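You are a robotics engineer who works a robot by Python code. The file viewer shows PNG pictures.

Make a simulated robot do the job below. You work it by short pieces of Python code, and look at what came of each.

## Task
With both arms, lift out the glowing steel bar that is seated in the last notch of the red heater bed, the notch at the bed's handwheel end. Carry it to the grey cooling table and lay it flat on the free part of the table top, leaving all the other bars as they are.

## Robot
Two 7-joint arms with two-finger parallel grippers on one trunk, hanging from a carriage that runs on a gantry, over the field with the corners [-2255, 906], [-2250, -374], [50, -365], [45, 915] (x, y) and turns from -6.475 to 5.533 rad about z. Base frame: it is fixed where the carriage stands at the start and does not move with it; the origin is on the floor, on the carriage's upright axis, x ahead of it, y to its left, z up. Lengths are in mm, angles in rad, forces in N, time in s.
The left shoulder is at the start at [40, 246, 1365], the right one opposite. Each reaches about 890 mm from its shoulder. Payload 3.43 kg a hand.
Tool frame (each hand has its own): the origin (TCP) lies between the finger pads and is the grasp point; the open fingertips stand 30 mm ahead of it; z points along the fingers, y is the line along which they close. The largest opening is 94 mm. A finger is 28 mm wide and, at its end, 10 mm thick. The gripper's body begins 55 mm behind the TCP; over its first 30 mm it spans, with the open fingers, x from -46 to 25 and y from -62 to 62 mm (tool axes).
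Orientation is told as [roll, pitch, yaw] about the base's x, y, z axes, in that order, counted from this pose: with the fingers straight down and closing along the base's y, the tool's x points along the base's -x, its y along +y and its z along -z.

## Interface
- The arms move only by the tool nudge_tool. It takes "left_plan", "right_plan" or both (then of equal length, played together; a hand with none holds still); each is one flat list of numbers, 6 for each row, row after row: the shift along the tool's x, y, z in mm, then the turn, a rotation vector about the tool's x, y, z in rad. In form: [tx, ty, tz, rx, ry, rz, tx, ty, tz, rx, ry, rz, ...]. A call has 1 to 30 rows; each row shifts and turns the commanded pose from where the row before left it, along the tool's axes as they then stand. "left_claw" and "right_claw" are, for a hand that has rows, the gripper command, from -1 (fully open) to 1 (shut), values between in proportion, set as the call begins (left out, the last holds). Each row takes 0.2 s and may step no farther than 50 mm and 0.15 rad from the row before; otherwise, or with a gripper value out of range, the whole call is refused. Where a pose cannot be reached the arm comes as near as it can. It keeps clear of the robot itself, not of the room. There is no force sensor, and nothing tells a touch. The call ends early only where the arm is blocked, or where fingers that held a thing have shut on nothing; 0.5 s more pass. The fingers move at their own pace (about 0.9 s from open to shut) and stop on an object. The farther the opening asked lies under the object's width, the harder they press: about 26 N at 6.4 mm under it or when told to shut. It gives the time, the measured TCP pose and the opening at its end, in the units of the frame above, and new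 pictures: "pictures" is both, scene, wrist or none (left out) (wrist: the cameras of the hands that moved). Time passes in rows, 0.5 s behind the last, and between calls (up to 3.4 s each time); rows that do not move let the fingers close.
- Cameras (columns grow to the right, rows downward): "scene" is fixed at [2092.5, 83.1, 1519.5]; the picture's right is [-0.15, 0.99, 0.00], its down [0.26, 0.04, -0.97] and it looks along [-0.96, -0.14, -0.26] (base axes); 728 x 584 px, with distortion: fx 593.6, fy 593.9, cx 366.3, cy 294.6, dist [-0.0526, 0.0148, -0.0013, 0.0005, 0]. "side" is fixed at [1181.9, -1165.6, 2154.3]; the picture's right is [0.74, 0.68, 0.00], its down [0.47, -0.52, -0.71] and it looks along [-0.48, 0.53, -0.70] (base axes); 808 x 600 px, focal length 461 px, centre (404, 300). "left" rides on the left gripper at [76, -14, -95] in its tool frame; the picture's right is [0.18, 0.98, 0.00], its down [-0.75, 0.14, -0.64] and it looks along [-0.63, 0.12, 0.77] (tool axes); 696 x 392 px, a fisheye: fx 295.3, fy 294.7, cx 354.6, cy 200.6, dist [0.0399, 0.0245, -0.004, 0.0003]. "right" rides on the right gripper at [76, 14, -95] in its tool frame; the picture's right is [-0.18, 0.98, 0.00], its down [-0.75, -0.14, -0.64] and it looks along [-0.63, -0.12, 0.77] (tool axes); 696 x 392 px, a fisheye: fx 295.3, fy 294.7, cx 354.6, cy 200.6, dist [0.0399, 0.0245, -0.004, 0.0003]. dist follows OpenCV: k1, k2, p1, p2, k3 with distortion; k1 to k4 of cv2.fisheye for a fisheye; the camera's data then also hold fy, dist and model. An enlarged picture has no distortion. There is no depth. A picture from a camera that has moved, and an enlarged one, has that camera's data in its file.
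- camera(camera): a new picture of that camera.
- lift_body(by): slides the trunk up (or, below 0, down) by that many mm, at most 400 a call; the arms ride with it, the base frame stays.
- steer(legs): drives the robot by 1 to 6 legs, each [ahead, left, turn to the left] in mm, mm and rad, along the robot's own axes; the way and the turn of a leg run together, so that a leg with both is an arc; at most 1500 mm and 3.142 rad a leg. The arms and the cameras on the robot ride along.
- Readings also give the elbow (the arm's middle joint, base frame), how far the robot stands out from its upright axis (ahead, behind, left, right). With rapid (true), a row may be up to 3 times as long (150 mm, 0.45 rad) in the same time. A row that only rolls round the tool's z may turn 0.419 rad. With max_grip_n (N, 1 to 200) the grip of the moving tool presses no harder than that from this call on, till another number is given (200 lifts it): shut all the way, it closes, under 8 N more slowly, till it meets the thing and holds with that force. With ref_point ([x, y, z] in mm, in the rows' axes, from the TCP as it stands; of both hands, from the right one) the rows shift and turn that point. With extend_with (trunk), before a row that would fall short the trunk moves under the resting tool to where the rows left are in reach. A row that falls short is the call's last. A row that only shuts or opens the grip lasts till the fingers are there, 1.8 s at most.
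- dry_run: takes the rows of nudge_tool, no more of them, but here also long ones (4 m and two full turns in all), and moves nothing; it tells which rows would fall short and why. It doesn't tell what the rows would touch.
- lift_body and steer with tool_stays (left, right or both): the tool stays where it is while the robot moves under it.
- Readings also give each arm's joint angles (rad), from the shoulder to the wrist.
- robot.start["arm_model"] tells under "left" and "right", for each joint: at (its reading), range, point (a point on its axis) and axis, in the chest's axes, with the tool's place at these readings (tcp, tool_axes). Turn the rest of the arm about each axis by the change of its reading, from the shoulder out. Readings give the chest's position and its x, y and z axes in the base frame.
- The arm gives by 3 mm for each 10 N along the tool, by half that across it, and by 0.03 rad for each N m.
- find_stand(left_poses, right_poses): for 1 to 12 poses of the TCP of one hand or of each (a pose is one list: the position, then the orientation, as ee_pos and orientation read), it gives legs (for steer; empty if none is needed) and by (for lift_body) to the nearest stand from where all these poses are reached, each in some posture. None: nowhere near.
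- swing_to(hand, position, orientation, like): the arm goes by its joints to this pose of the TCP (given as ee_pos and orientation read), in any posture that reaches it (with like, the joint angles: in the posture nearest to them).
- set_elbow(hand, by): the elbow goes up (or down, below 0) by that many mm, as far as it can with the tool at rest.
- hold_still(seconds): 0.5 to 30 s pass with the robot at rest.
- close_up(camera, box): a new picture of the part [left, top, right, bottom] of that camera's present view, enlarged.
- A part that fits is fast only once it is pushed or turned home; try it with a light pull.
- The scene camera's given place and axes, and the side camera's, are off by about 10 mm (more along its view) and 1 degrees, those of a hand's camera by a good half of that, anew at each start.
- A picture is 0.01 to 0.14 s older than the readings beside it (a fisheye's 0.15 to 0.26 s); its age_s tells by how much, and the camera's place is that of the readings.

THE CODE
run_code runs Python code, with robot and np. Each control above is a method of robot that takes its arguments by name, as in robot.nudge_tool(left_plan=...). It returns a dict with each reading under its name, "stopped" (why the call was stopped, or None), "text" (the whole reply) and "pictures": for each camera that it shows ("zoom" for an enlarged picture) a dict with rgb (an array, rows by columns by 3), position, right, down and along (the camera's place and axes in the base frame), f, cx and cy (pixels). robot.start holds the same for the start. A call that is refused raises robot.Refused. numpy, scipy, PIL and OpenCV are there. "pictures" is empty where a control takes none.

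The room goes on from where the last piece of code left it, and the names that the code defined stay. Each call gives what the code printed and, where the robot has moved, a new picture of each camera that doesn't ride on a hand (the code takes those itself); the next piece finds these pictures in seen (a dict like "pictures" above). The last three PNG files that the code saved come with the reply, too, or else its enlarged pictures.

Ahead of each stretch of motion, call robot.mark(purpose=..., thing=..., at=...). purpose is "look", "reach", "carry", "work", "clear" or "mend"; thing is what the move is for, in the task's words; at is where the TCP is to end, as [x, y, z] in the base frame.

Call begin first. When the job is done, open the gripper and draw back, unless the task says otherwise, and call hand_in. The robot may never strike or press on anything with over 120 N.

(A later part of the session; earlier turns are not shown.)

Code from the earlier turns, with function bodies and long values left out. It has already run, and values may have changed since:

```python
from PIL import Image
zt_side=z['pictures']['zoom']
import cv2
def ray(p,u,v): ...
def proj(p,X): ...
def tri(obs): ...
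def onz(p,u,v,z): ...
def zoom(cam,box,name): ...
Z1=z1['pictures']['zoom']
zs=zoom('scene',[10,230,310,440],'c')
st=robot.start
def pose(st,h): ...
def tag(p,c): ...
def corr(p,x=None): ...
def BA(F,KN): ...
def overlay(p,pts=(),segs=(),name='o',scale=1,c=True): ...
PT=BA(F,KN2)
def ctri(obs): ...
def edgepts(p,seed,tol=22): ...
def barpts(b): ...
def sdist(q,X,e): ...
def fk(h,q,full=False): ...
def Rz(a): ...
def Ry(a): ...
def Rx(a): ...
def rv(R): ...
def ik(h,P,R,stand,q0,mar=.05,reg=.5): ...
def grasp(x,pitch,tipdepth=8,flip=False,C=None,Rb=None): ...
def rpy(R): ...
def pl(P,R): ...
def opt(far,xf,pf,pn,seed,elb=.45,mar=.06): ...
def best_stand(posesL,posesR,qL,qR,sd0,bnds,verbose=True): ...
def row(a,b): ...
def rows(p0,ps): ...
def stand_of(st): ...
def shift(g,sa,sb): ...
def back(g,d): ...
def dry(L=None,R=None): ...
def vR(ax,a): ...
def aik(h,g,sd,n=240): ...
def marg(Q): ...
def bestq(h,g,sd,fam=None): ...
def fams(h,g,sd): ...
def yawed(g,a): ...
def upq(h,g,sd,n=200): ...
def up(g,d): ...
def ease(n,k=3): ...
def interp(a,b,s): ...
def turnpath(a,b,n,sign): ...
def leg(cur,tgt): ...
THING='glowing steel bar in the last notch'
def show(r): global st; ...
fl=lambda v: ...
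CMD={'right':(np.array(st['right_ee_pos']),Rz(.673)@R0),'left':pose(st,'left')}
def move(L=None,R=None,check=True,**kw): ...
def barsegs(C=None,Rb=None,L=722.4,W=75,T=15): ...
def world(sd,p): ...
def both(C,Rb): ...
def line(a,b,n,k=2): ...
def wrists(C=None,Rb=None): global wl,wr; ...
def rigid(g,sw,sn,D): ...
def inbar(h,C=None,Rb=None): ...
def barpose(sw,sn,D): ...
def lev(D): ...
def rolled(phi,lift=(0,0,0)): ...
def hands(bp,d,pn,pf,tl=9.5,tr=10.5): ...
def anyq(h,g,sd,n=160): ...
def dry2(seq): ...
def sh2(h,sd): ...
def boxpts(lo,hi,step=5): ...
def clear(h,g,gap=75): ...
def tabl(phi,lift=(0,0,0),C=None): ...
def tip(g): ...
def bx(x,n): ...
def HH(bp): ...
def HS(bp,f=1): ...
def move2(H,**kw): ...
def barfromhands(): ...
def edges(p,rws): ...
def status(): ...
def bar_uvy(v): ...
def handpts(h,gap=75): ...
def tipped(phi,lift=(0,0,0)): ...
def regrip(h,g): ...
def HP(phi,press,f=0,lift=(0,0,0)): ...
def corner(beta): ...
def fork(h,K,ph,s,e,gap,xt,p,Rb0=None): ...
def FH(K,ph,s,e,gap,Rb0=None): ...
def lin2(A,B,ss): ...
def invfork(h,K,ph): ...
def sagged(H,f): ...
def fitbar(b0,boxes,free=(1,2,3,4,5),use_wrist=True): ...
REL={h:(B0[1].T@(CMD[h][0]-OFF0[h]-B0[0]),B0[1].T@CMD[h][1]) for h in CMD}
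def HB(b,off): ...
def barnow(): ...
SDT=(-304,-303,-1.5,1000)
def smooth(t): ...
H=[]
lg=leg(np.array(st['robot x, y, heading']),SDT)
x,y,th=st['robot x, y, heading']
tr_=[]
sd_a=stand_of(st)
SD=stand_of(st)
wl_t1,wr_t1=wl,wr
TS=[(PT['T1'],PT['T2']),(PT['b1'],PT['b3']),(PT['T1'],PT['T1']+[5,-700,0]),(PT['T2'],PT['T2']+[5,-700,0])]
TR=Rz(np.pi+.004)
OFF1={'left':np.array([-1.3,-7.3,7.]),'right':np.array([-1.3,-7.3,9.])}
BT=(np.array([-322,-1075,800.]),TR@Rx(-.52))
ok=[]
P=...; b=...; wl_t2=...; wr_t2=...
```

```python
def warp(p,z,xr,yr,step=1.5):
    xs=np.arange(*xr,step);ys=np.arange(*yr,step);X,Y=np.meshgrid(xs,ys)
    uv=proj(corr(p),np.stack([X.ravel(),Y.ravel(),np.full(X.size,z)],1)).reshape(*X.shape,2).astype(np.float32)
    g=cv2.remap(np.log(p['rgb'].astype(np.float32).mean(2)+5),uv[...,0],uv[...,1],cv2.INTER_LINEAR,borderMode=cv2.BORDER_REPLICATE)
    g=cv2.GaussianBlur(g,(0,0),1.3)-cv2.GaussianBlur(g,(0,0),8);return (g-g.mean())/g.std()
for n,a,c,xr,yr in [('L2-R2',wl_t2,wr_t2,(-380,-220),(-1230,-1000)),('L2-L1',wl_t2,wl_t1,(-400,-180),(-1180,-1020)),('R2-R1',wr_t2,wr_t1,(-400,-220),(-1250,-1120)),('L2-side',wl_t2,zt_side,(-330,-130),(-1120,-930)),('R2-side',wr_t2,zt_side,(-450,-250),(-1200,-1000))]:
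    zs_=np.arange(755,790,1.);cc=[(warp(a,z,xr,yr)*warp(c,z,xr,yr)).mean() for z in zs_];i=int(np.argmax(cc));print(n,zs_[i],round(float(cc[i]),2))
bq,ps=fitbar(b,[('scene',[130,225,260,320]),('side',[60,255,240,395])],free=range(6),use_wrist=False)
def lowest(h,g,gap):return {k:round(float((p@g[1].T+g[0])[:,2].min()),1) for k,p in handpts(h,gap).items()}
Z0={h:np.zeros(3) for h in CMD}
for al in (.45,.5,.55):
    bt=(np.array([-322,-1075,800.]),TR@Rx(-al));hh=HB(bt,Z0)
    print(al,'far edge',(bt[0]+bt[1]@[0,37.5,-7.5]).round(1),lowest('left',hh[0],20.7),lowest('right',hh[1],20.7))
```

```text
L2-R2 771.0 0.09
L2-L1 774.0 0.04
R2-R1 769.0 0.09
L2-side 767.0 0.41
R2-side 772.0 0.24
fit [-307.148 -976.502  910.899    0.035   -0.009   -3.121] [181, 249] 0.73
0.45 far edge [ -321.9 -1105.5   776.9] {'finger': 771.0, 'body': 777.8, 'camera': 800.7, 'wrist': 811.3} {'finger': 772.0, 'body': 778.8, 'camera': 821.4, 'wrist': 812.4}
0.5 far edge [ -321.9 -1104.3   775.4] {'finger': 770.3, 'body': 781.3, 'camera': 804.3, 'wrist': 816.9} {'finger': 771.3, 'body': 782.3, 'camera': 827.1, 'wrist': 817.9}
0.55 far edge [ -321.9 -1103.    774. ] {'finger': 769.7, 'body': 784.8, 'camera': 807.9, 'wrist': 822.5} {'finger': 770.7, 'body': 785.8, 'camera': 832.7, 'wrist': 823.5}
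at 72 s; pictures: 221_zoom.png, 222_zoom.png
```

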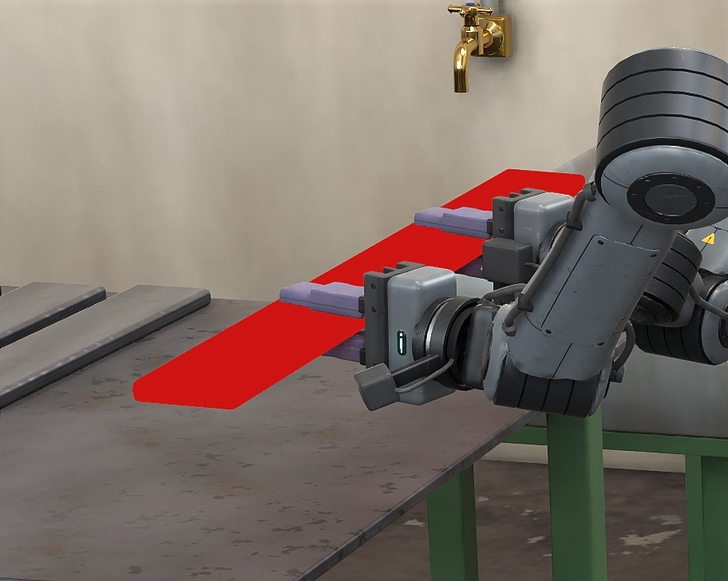

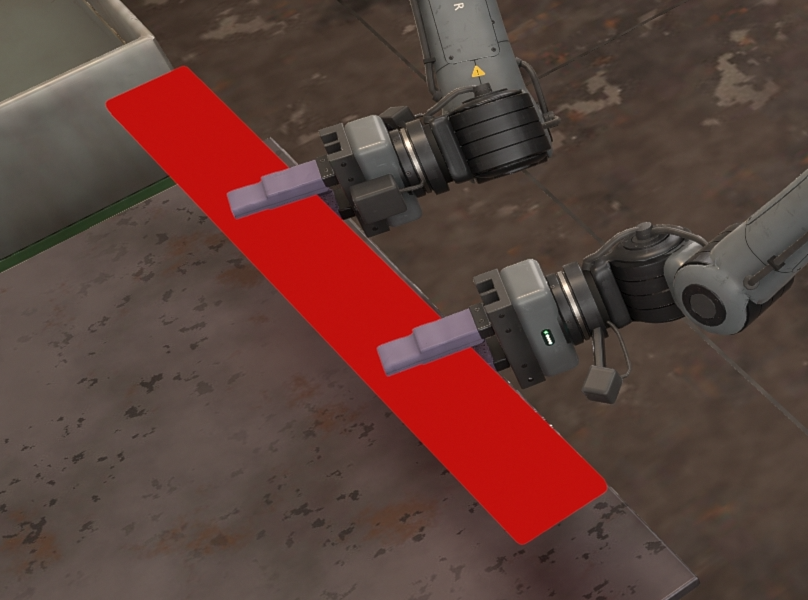

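```python
OFFa={h:CMD[h][0]-pose(st,h)[0] for h in CMD}
Ra=CMD['left'][1]@REL['left'][1].T
Ca=np.mean([CMD[h][0]-OFFa[h]-Ra@REL[h][0] for h in CMD],0)
OFFa={h:CMD[h][0]-Ca-Ra@REL[h][0] for h in CMD};print(Ca,OFFa)
BT=(np.array([-324,-1080,799.]),TR@Rx(-.5))
H=[];N=14
for i in range(1,N+1):
    t=i/N;sp=smooth(t/.75);sz=1-(1-smooth(t))**1.35;sr=smooth(t)
    c=Ca+(BT[0]-Ca)*[sp,sp,sz];R=interp((Ca,Ra),BT,sr)[1]
    H.append(HB((c,R),OFFa));lo_=lowest('left',HB((c,R),Z0)[0],20.7);print(round(.05-.55*sr,2),lo_['finger'],lo_['body'],end=' | ')
robot.mark(purpose='carry',thing=THING,at=fl(H[-1][1][0]))
move2(H)
b=barnow();print({h:lowest(h,pose(st,h),20.7) for h in CMD})
wrists(*b);zz=tag(zoom('scene',[110,255,230,350],'c'),'scene')
```

```text
[-310.551 -976.973  908.583] {'right': array([-1.056, -9.095, 11.717]), 'left': array([-1.056, -9.095,  8.717])}
0.04 876.0 850.9 | 0.02 872.0 847.5 | -0.01 865.5 842.2 | -0.06 854.4 833.6 | -0.11 841.9 824.0 | -0.17 829.0 814.4 | -0.23 816.4 805.2 | -0.28 804.1 797.0 | -0.34 792.7 790.3 | -0.39 783.4 785.2 | -0.44 776.4 782.0 | -0.47 771.9 780.4 | -0.49 769.8 780.1 | -0.5 769.3 780.3 | time: 75.5
left_ee_pos: [-182.1, -1069.9, 805.4]
left_orientation: [1.082, -0.135, 2.906]
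left_finger_gap: 20.7
left_joint angles: [1.667, 0.34, -2.032, 1.199, -0.234, -0.295, 0.599]
left_elbow: [55.0, -637.2, 1033.7]
right_ee_pos: [-448.9, -1073.6, 805.7]
right_orientation: [-1.086, 0.136, -0.242]
right_finger_gap: 20.7
right_joint angles: [0.956, 0.389, -0.958, 1.342, 0.209, -1.26, -0.735]
right_elbow: [-628.1, -650.7, 842.4]
left joints allow a turn about the tool's z of: [4.014, -4.712]
right joints allow a turn about the tool's z of: [3.491, -4.363]
trunk travel left (down, up): [-167.0, 614.0]
robot x, y, heading: [-309.4, -305.5, -1.475]
stands out: [815.0, 95.0, 417.0, 434.0]
chest position: [-312.3, -297.7, 1013.8]
chest axes: [[0.0953, -0.9954, -0.0044], [0.9954, 0.0953, 0.0007], [-0.0003, -0.0045, 1.0]]
right meas-cmd [-1.358 10.114 -9.656] [0.011 0.005 0.004]
left meas-cmd [ 0.441 12.395 -5.957] [0.015 0.003 0.01 ]
bar [ -325.59  -1077.944   801.584] [-0.479  0.003 -3.128] span 269.4
{'right': {'finger': 772.1, 'body': 783.9, 'camera': 829.6, 'wrist': 820.0}, 'left': {'finger': 771.8, 'body': 783.9, 'camera': 806.8, 'wrist': 820.2}}
at 76 s; pictures: scene, side, a.png, b.png, c.png
```

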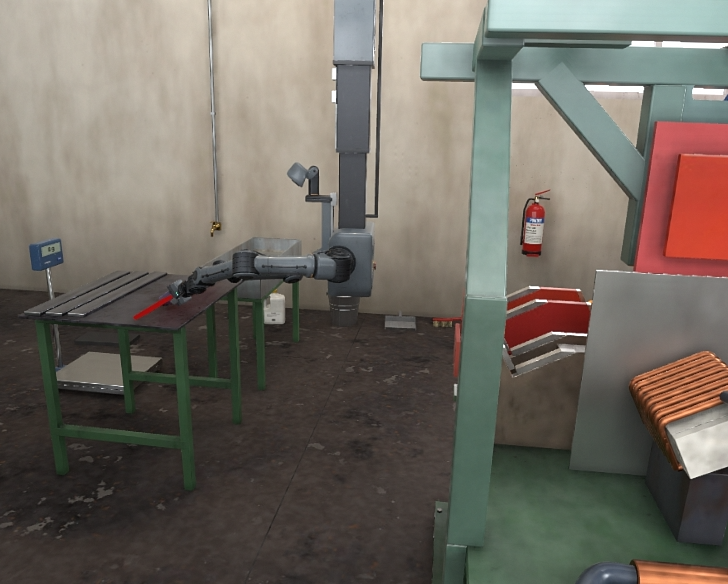

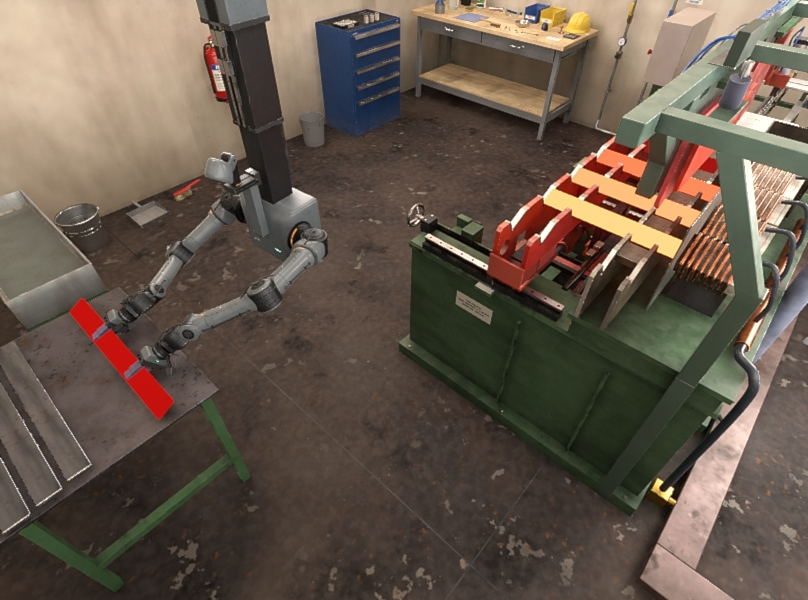

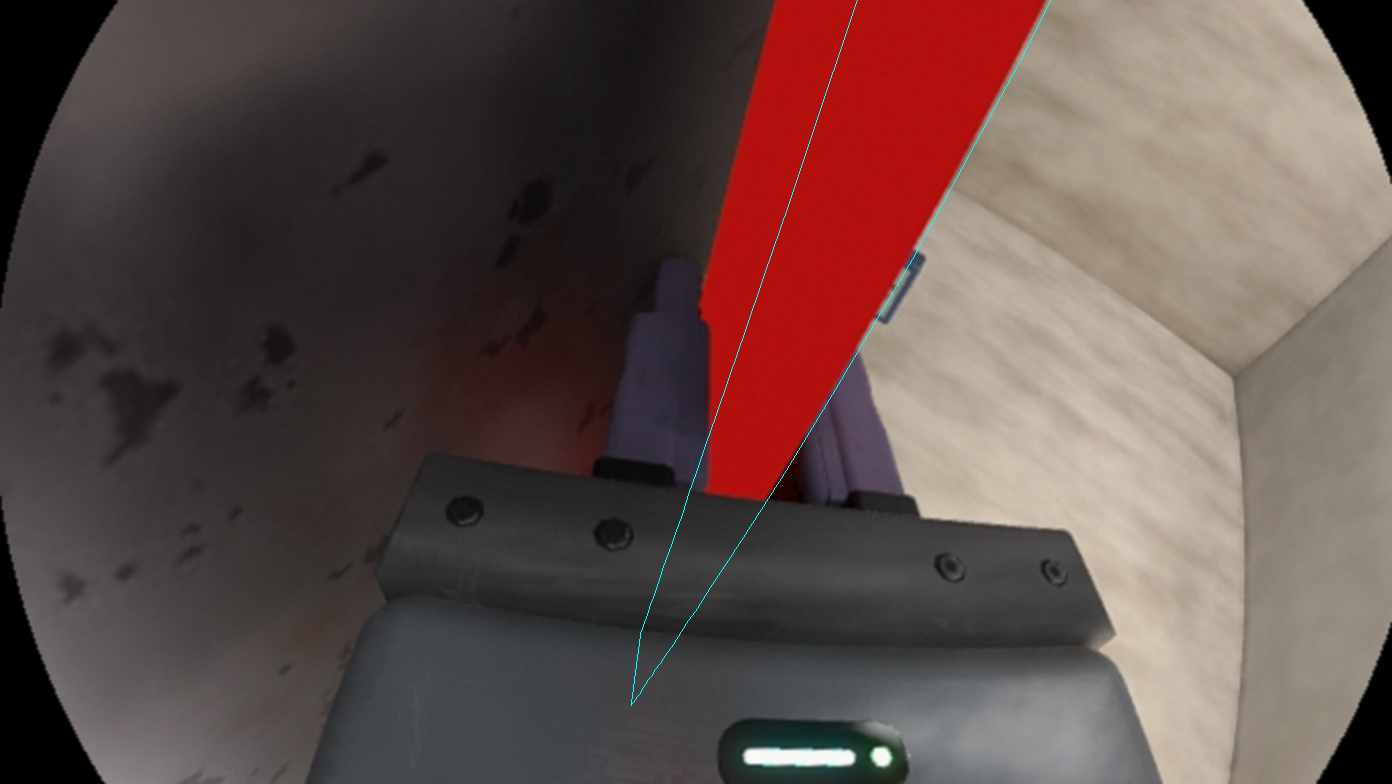

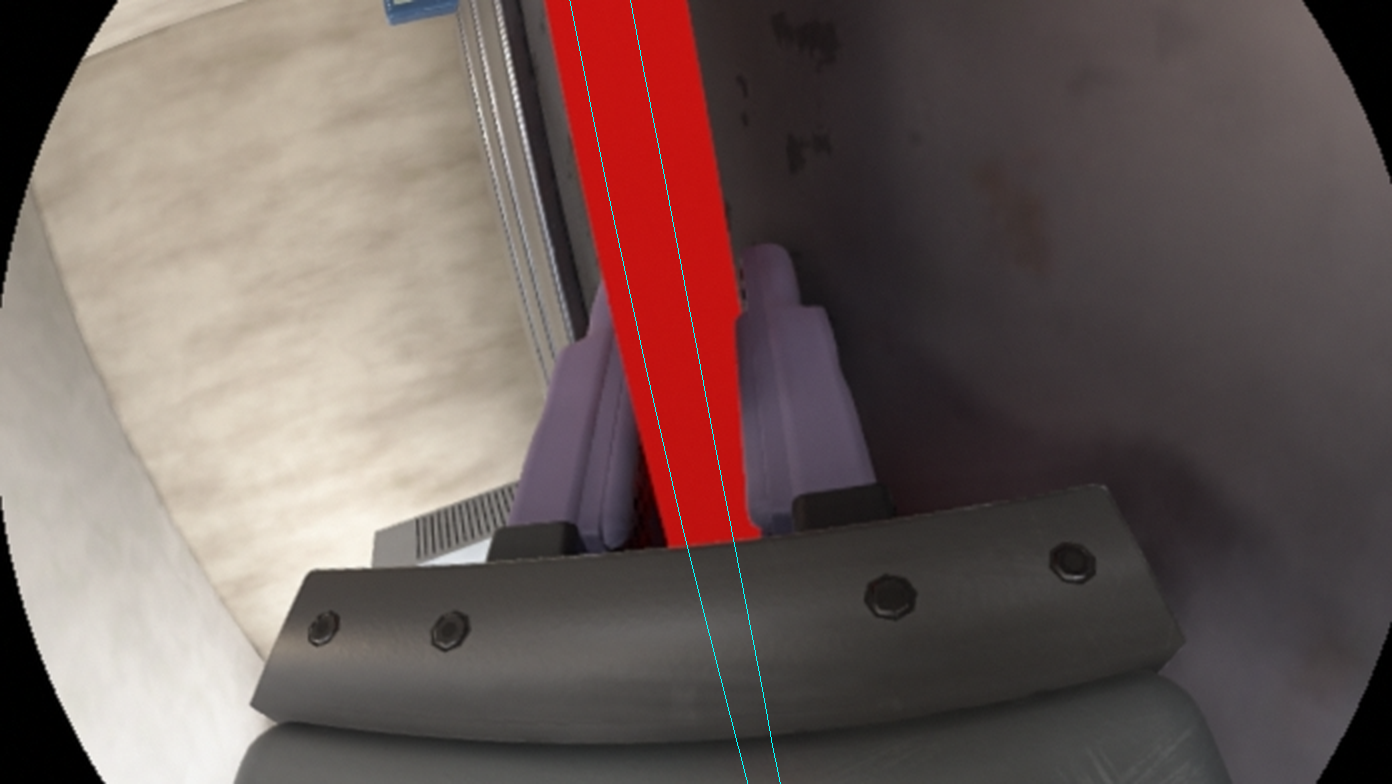

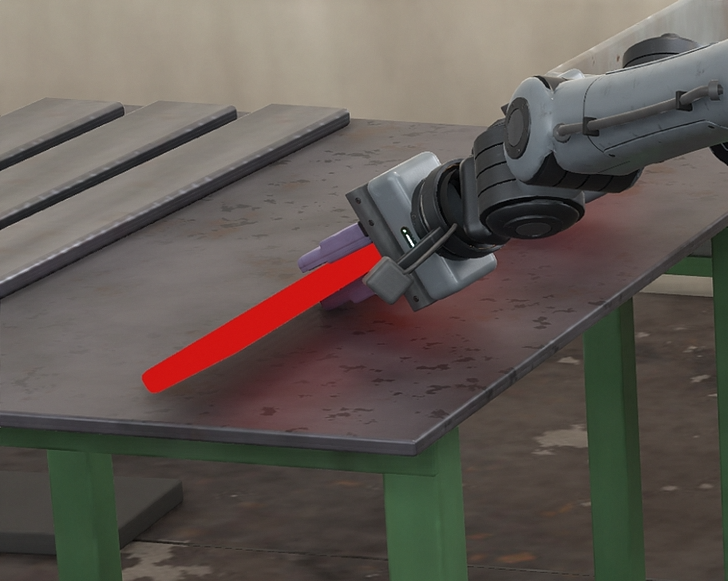

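```python
zz_=[]
for a,c in [((160,118),(135,395)),((303,55),(532,200)),((233,28),(368,166)),((212,105),(278,343)),((143,82),(68,348))]:
    X,e=ctri([(wl_t2,a[0]/2,a[1]/2),(wl,c[0]/2,c[1]/2)]);print(X,e);zz_.append(X[2])
ZT=float(np.median(zz_));print(ZT)
dz=float(np.clip(ZT-772,-5,0))
A=(CMD['left'],CMD['right']);B=(up(A[0],[0,4,dz+1]),up(A[1],[0,3,dz-1]))
robot.mark(purpose='carry',thing=THING,at=fl(B[1][0]))
move2(lin2(A,B,(.5,1,1,1)),left_claw=1-2*42/94.2,right_claw=1-2*42/94.2)
print({h:lowest(h,pose(st,h),st[h+'_finger_gap']) for h in CMD})
wrists(*b);zz=tag(zoom('scene',[110,255,230,350],'c'),'scene')
```

```text
[-121.88  -983.348  769.344] [0.2, 0.2]
[ -133.802 -1041.268   770.902] [0.0, 0.0]
[ -115.349 -1017.133   768.8  ] [0.4, 0.4]
[-127.516 -998.778  771.059] [0.2, 0.2]
[-112.108 -981.814  770.324] [0.1, 0.1]
770.3237074547322
time: 76.4
left_ee_pos: [-180.4, -1076.0, 815.3]
left_orientation: [1.116, -0.137, 2.905]
left_finger_gap: 41.9
left_joint angles: [1.667, 0.354, -2.028, 1.213, -0.206, -0.314, 0.588]
left_elbow: [58.1, -638.8, 1032.0]
right_ee_pos: [-448.5, -1076.3, 815.0]
right_orientation: [-1.111, 0.127, -0.248]
right_finger_gap: 41.4
right_joint angles: [0.965, 0.4, -0.979, 1.354, 0.234, -1.257, -0.728]
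right_elbow: [-632.1, -652.2, 844.5]
left joints allow a turn about the tool's z of: [4.014, -4.712]
right joints allow a turn about the tool's z of: [3.491, -4.538]
trunk travel left (down, up): [-167.0, 614.0]
robot x, y, heading: [-309.4, -305.6, -1.475]
stands out: [825.0, 94.0, 421.0, 439.0]
chest position: [-312.0, -301.4, 1014.4]
chest axes: [[0.0952, -0.9955, -0.0009], [0.9955, 0.0952, 0.0001], [-0.0001, -0.0009, 1.0]]
right meas-cmd [-0.958  4.414  2.32 ] [-0.015  0.002  0.002]
left meas-cmd [2.141 2.295 4.619] [-0.017  0.013  0.014]
{'right': {'finger': 772.7, 'body': 791.6, 'camera': 835.9, 'wrist': 826.6}, 'left': {'finger': 772.8, 'body': 791.3, 'camera': 813.5, 'wrist': 826.3}}
at 76 s; pictures: scene, side, a.png, b.png, c.png
```

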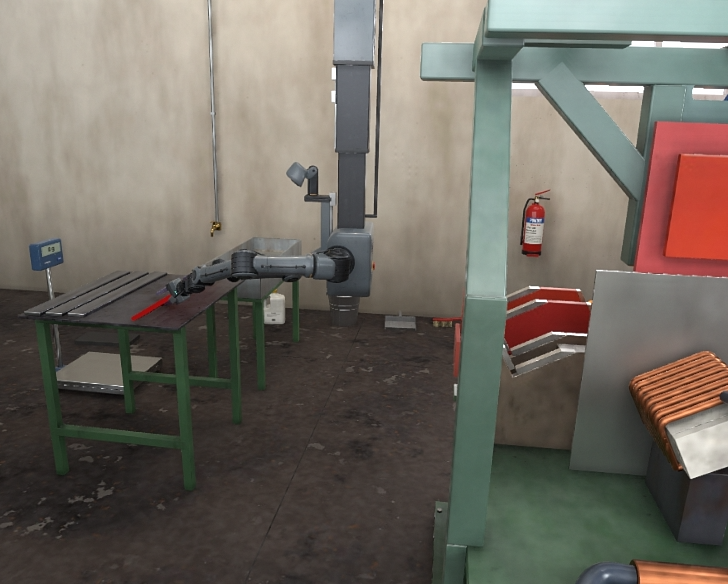

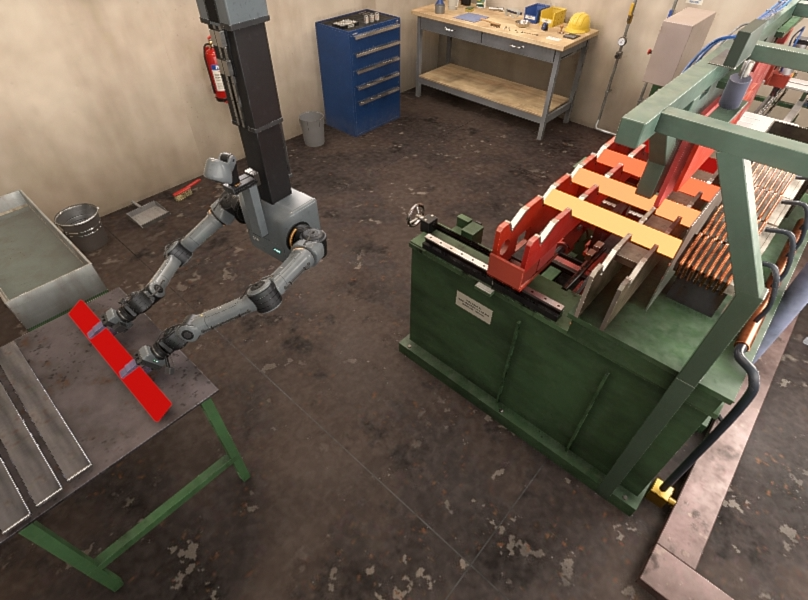

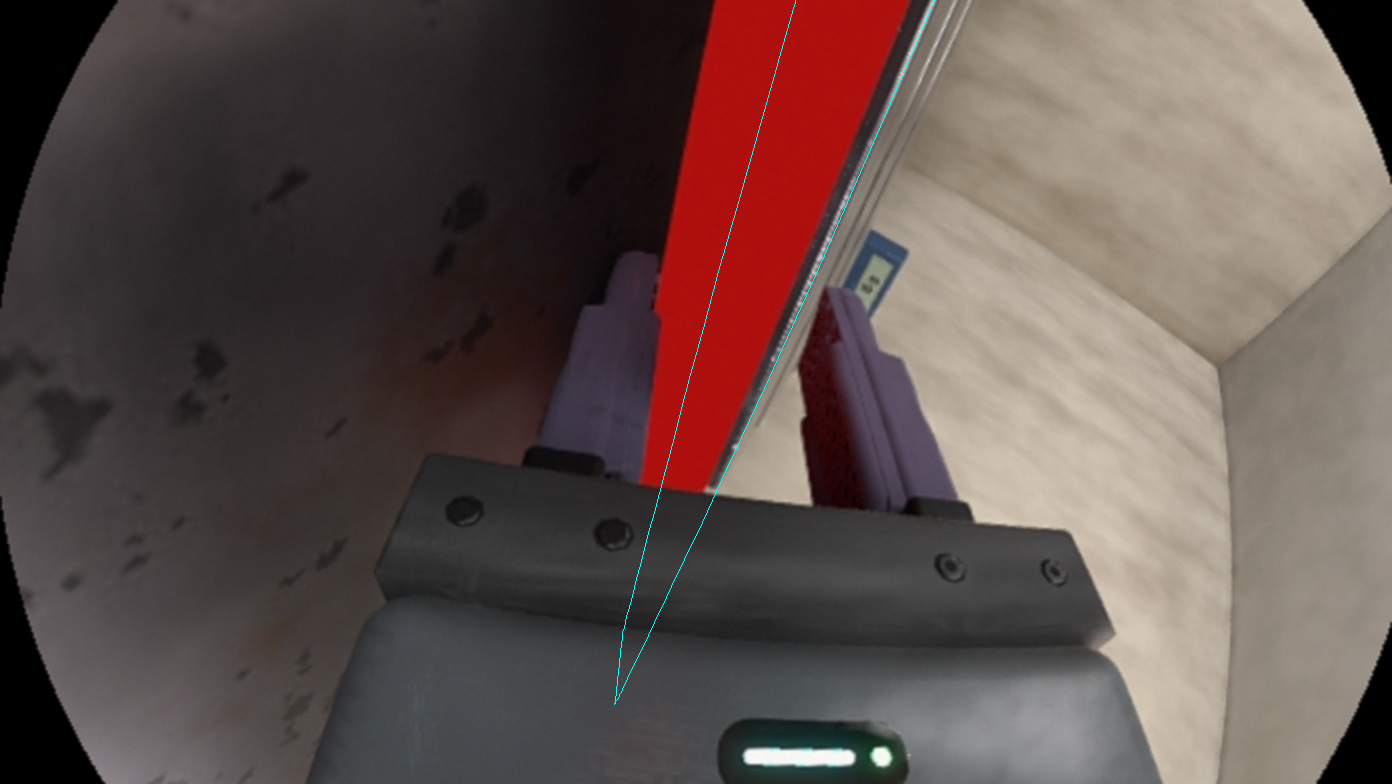

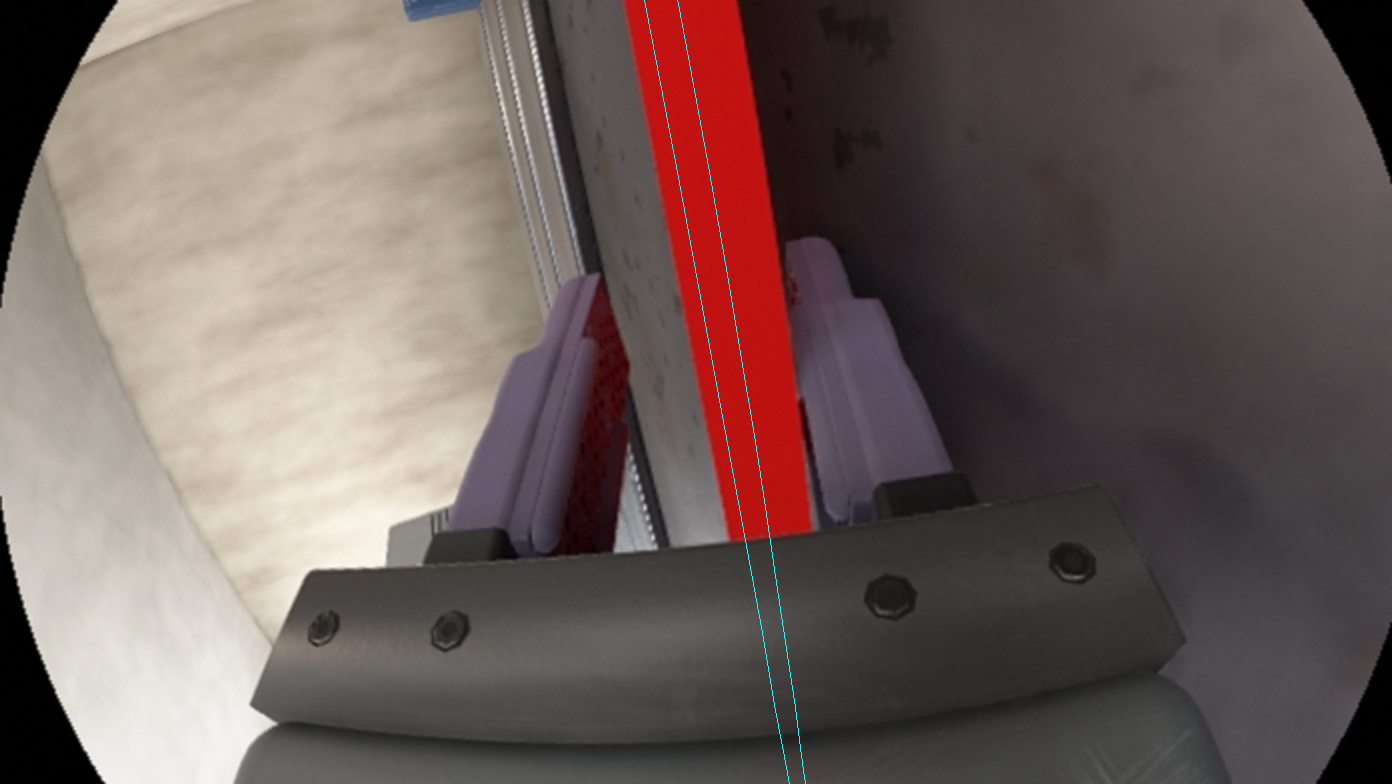

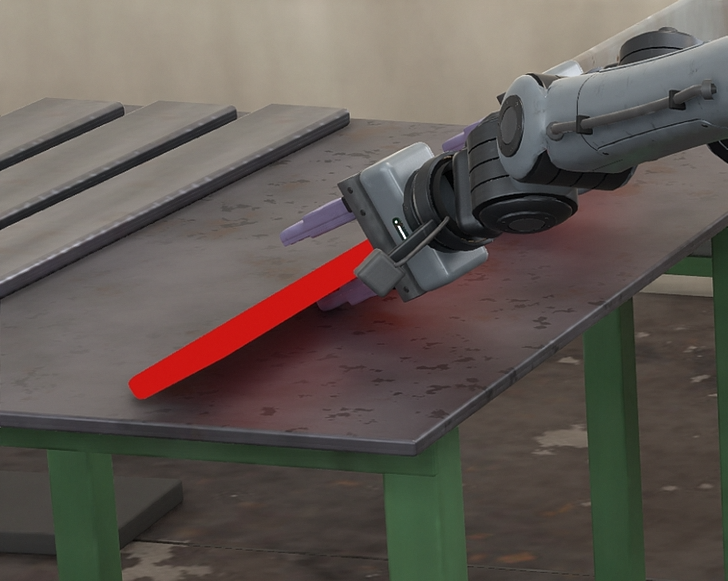

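```python
A=(CMD['left'],CMD['right'])
ys=[2,9,19,30,40,49,57,65,73,80]
H=[(up(A[0],[0,y,7.5*min(1,(i+1)/2)]),up(A[1],[0,y,6.5*min(1,(i+1)/2)])) for i,y in enumerate(ys)]
robot.mark(purpose='clear',thing=THING,at=fl(H[-1][1][0]))
move2(H)
print({h:lowest(h,pose(st,h),st[h+'_finger_gap']) for h in CMD})
bfin=(np.array([-323,-1083,778.]),TR)
wrists(*bfin);zz=tag(zoom('scene',[110,255,230,350],'c'),'scene')
```

```text
time: 79.5
left_ee_pos: [-180.8, -995.6, 813.6]
left_orientation: [1.095, -0.141, 2.905]
left_finger_gap: 41.3
left_joint angles: [1.737, 0.524, -2.04, 1.604, -0.253, -0.508, 0.627]
left_elbow: [110.3, -612.1, 1051.4]
right_ee_pos: [-446.9, -997.4, 815.2]
right_orientation: [-1.093, 0.14, -0.245]
right_finger_gap: 41.3
right_joint angles: [0.922, 0.55, -1.082, 1.693, 0.297, -1.468, -0.686]
right_elbow: [-682.4, -631.5, 841.2]
left joints allow a turn about the tool's z of: [4.014, -4.363]
right joints allow a turn about the tool's z of: [4.538, -4.712]
trunk travel left (down, up): [-167.0, 614.0]
robot x, y, heading: [-309.4, -305.5, -1.475]
stands out: [745.0, 94.0, 473.0, 481.0]
chest position: [-311.2, -303.8, 1013.1]
chest axes: [[0.0951, -0.9955, 0.0001], [0.9955, 0.0951, -0.0004], [0.0004, 0.0001, 1.0]]
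right meas-cmd [ 0.642  3.314 -3.98 ] [0.005 0.01  0.002]
left meas-cmd [ 1.741  2.695 -4.581] [0.004 0.012 0.011]
{'right': {'finger': 772.6, 'body': 792.8, 'camera': 838.8, 'wrist': 828.7}, 'left': {'finger': 771.1, 'body': 791.0, 'camera': 813.3, 'wrist': 826.9}}
at 79 s; pictures: scene, side, a.png, b.png, c.png
```

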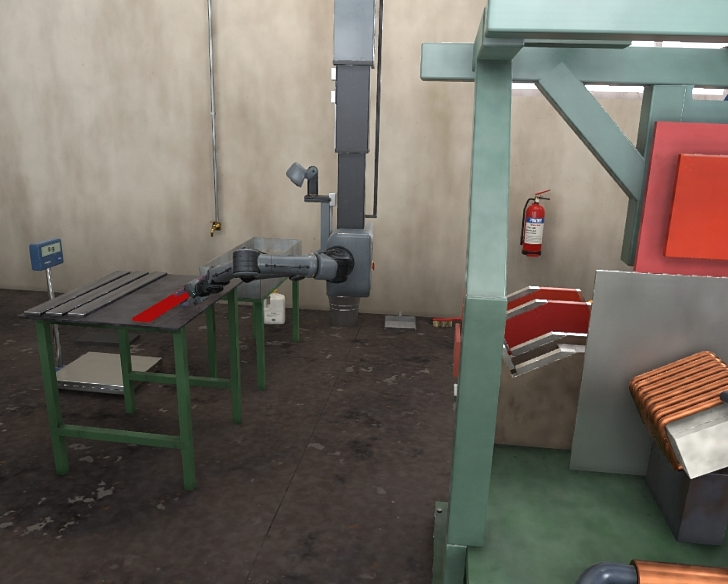

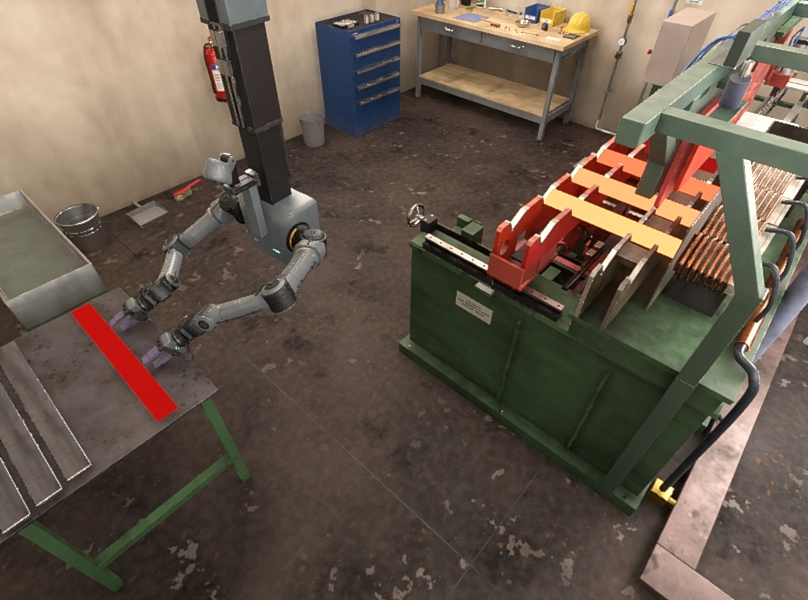

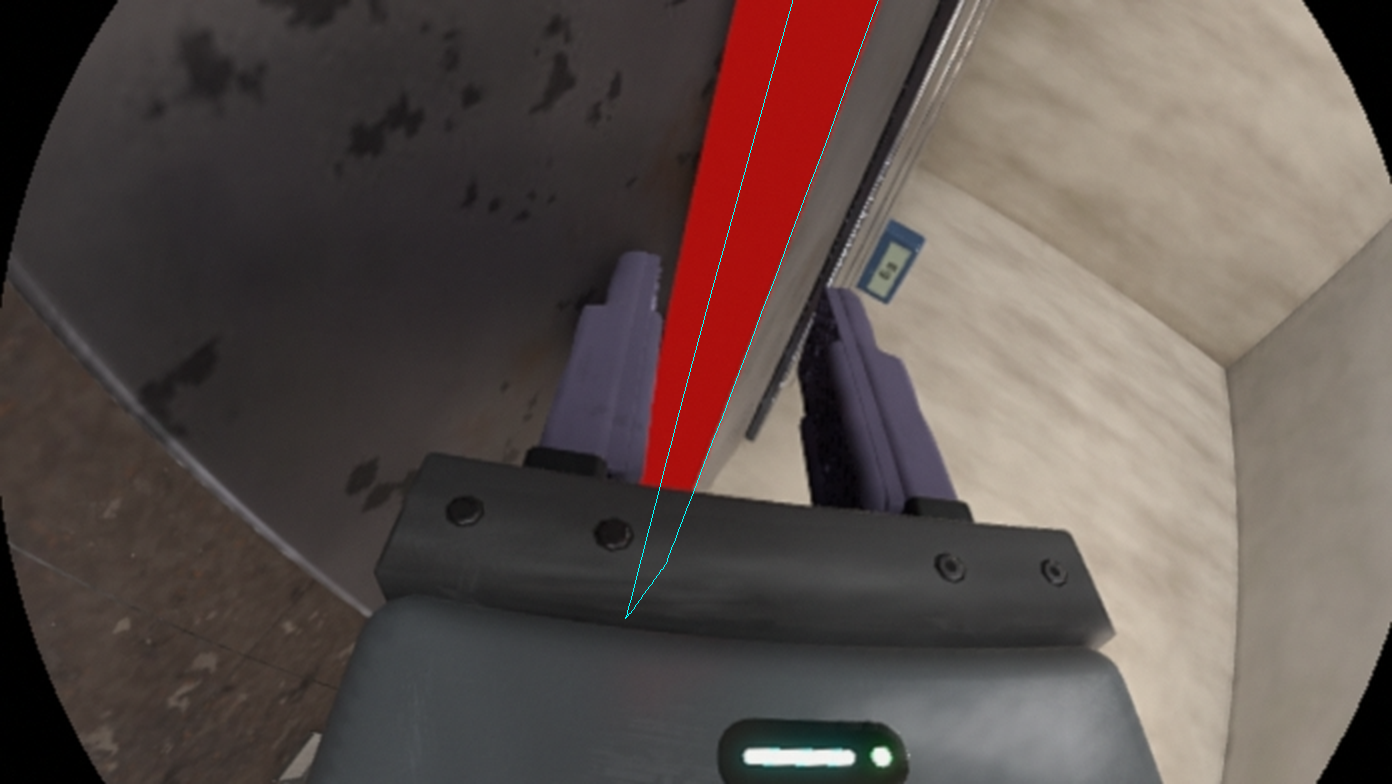

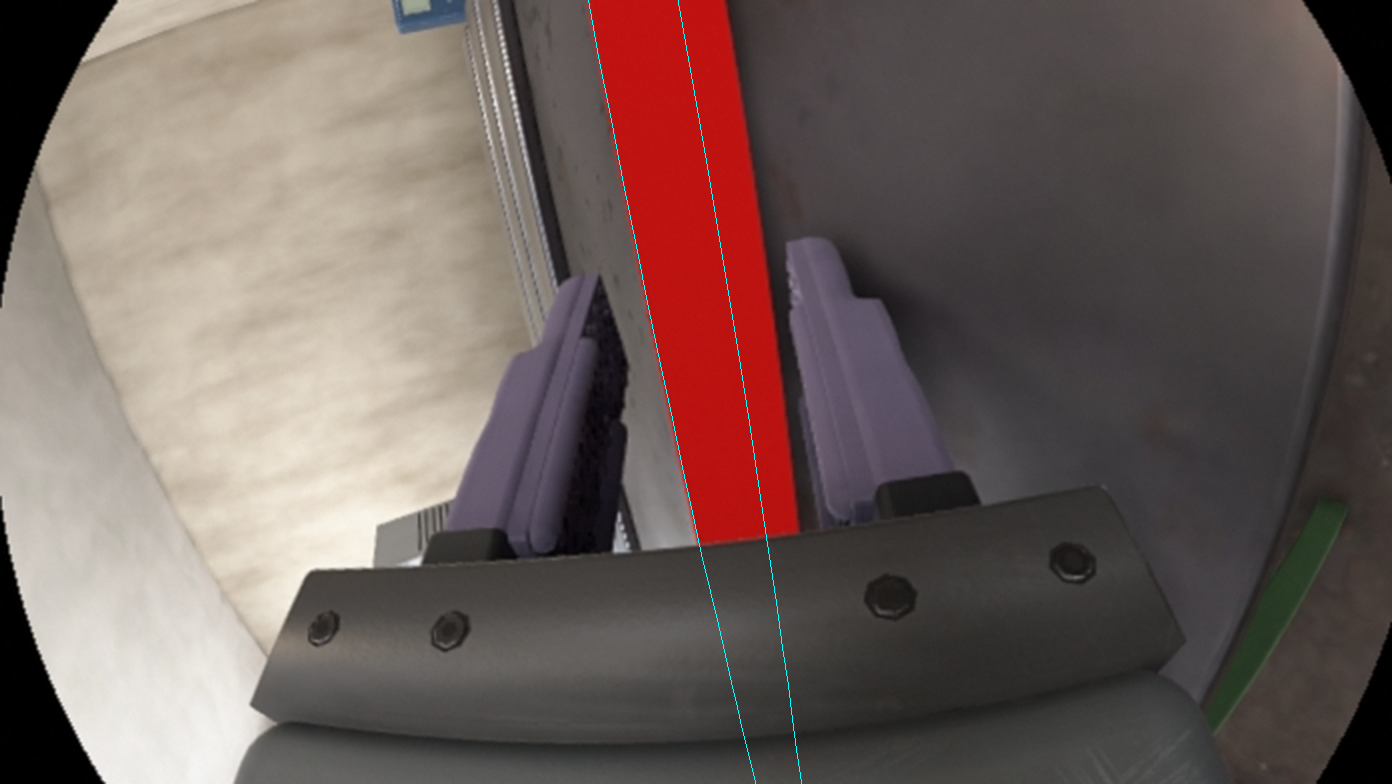

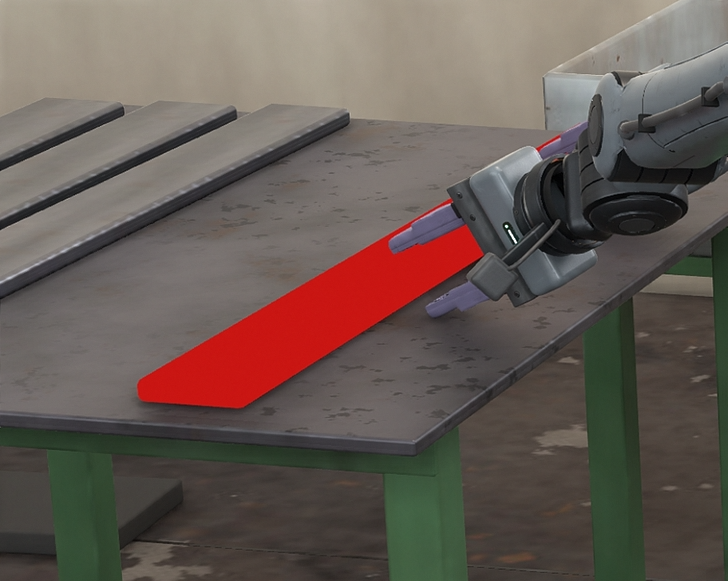

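```python
A=(CMD['left'],CMD['right'])
H=[(up(A[0],[0,y,z]),up(A[1],[0,y,z])) for y,z in [(10,22),(26,52),(46,84),(66,112),(82,132),(90,140)]]
robot.mark(purpose='clear',thing=THING,at=fl(H[-1][1][0]))
move2(H,left_claw=-1,right_claw=-1)
bq,ps=fitbar(bfin,[('scene',[110,255,230,350]),('side',[40,290,230,435])],free=range(6),use_wrist=False)
print('ends x',bq[0][0]-361,bq[0][0]+361,'table',PT['T2'][0],PT['T1'][0])
for n,(c,bx_,old) in zip('abc',[('side',[0,270,270,600],zt_side),('side',[480,130,750,340],Z1),('scene',[10,230,310,440],zs)]):
    p=robot.close_up(camera=c,box=bx_)['pictures']['zoom'];Image.fromarray(np.hstack([old['rgb'],p['rgb']])).save(n+'.png')
```

```text
time: 81.1
left_ee_pos: [-181.1, -907.3, 956.8]
left_orientation: [1.09, -0.135, 2.905]
left_finger_gap: 93.9
left_joint angles: [2.012, 0.682, -1.868, 1.967, -0.691, -0.522, 0.915]
left_elbow: [148.9, -557.0, 1127.4]
right_ee_pos: [-447.0, -908.8, 953.4]
right_orientation: [-1.089, 0.137, -0.244]
right_finger_gap: 93.5
right_joint angles: [0.976, 0.565, -0.888, 2.058, 0.241, -1.859, -0.826]
right_elbow: [-687.3, -638.7, 861.9]
left joints allow a turn about the tool's z of: [4.189, -2.269]
right joints allow a turn about the tool's z of: [0.0, -2.618]
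trunk travel left (down, up): [-167.0, 614.0]
robot x, y, heading: [-309.4, -305.5, -1.475]
stands out: [670.0, 94.0, 510.0, 487.0]
chest position: [-312.5, -303.0, 1014.1]
chest axes: [[0.0952, -0.9955, 0.0], [0.9955, 0.0952, 0.0], [0.0, 0.0, 1.0]]
right meas-cmd [ 0.542  1.914 -5.78 ] [0.009 0.006 0.003]
left meas-cmd [ 1.441  0.995 -1.381] [0.007 0.005 0.01 ]
fit [ -322.03  -1075.97    781.377     0.008    -0.002    -3.143] [255, 260] 0.7
ends x -683.0304006989697 38.969599301030314 table -713.8028933495372 70.45836055367454
at 81 s; pictures: scene, side, a.png, b.png, c.png
```

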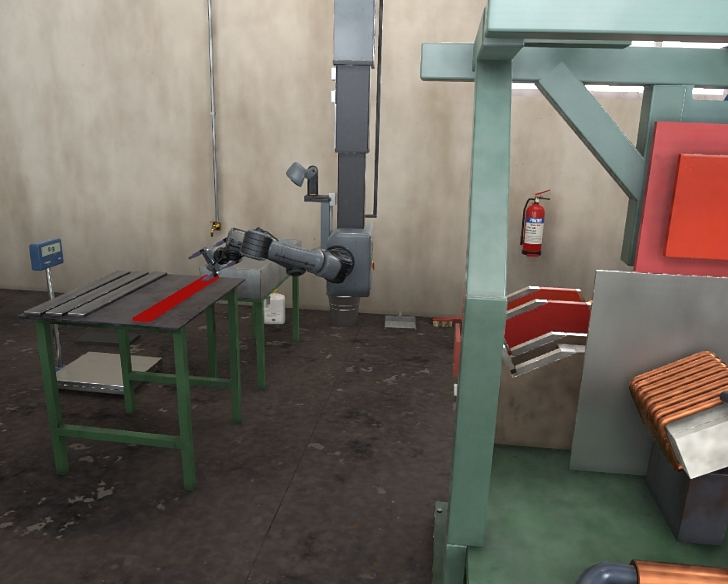

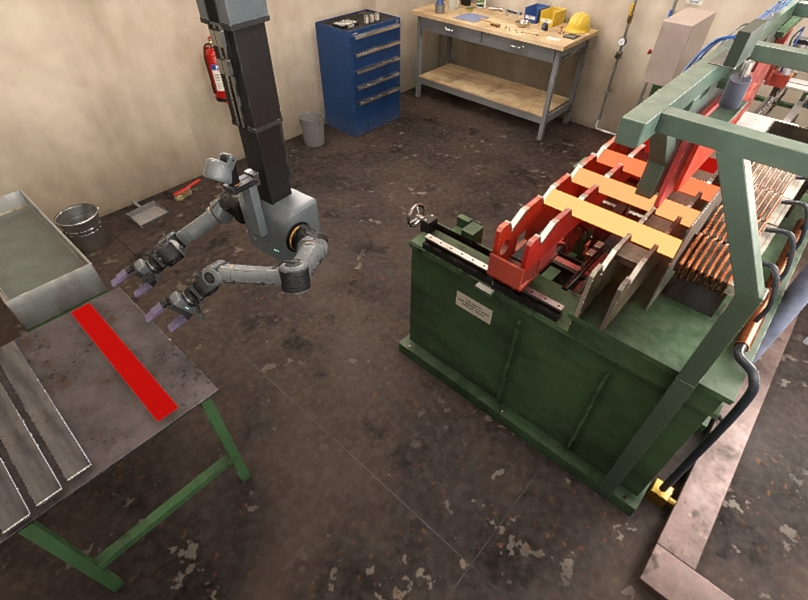

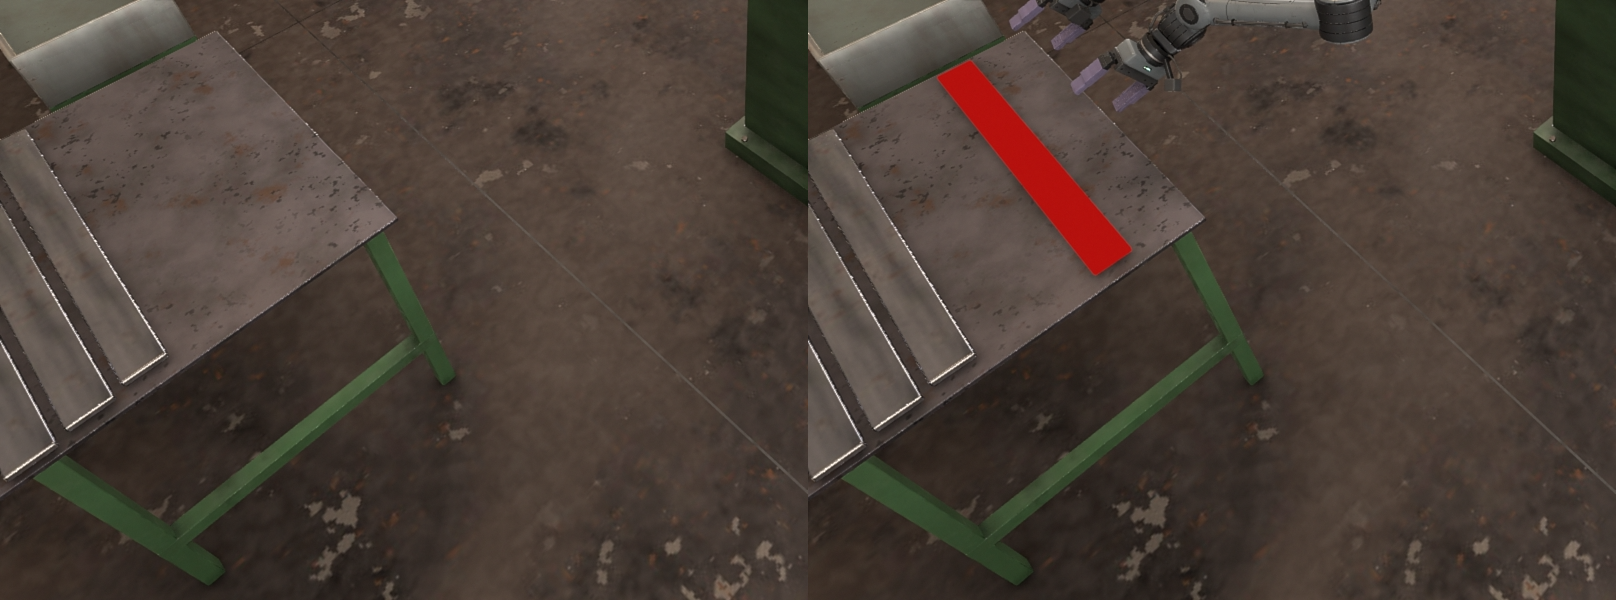

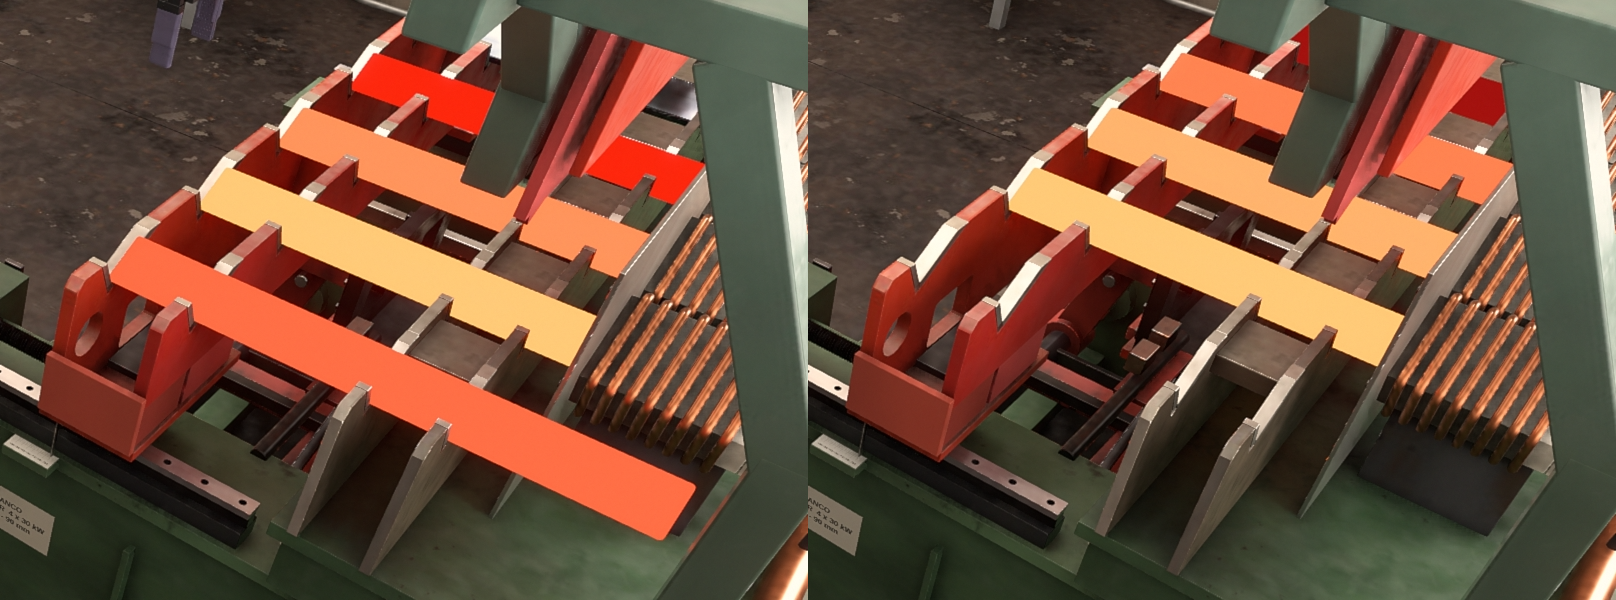

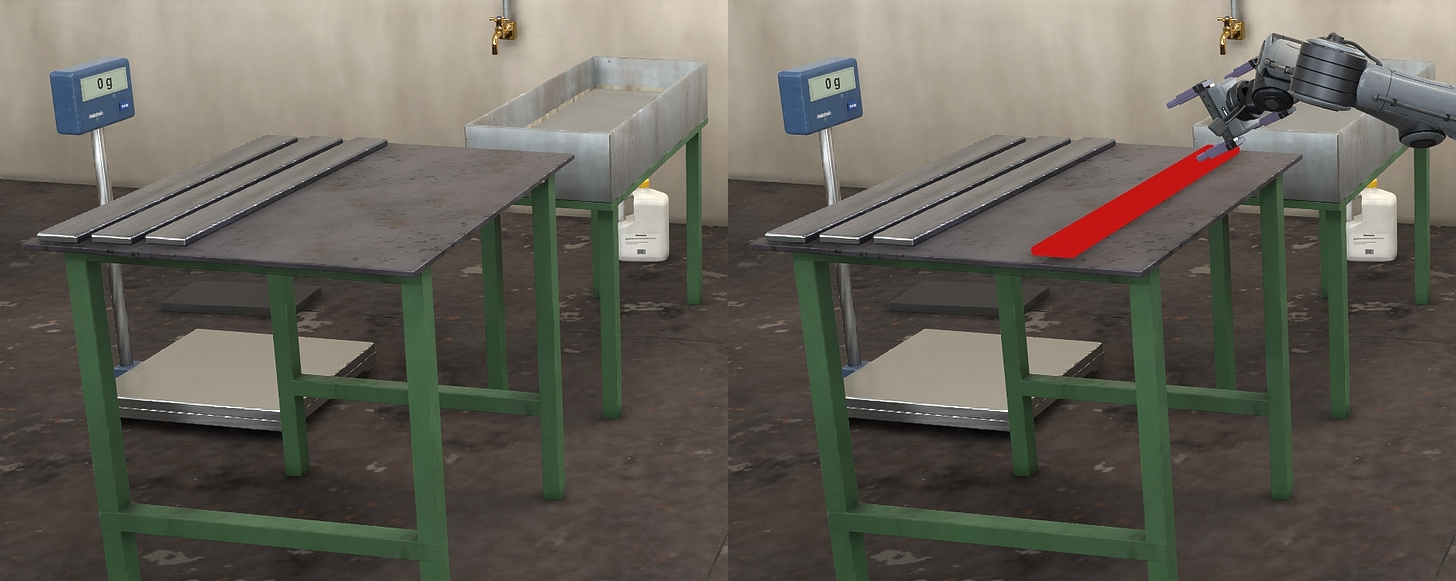

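Request:
hand_in()

```text
Handed in.
```

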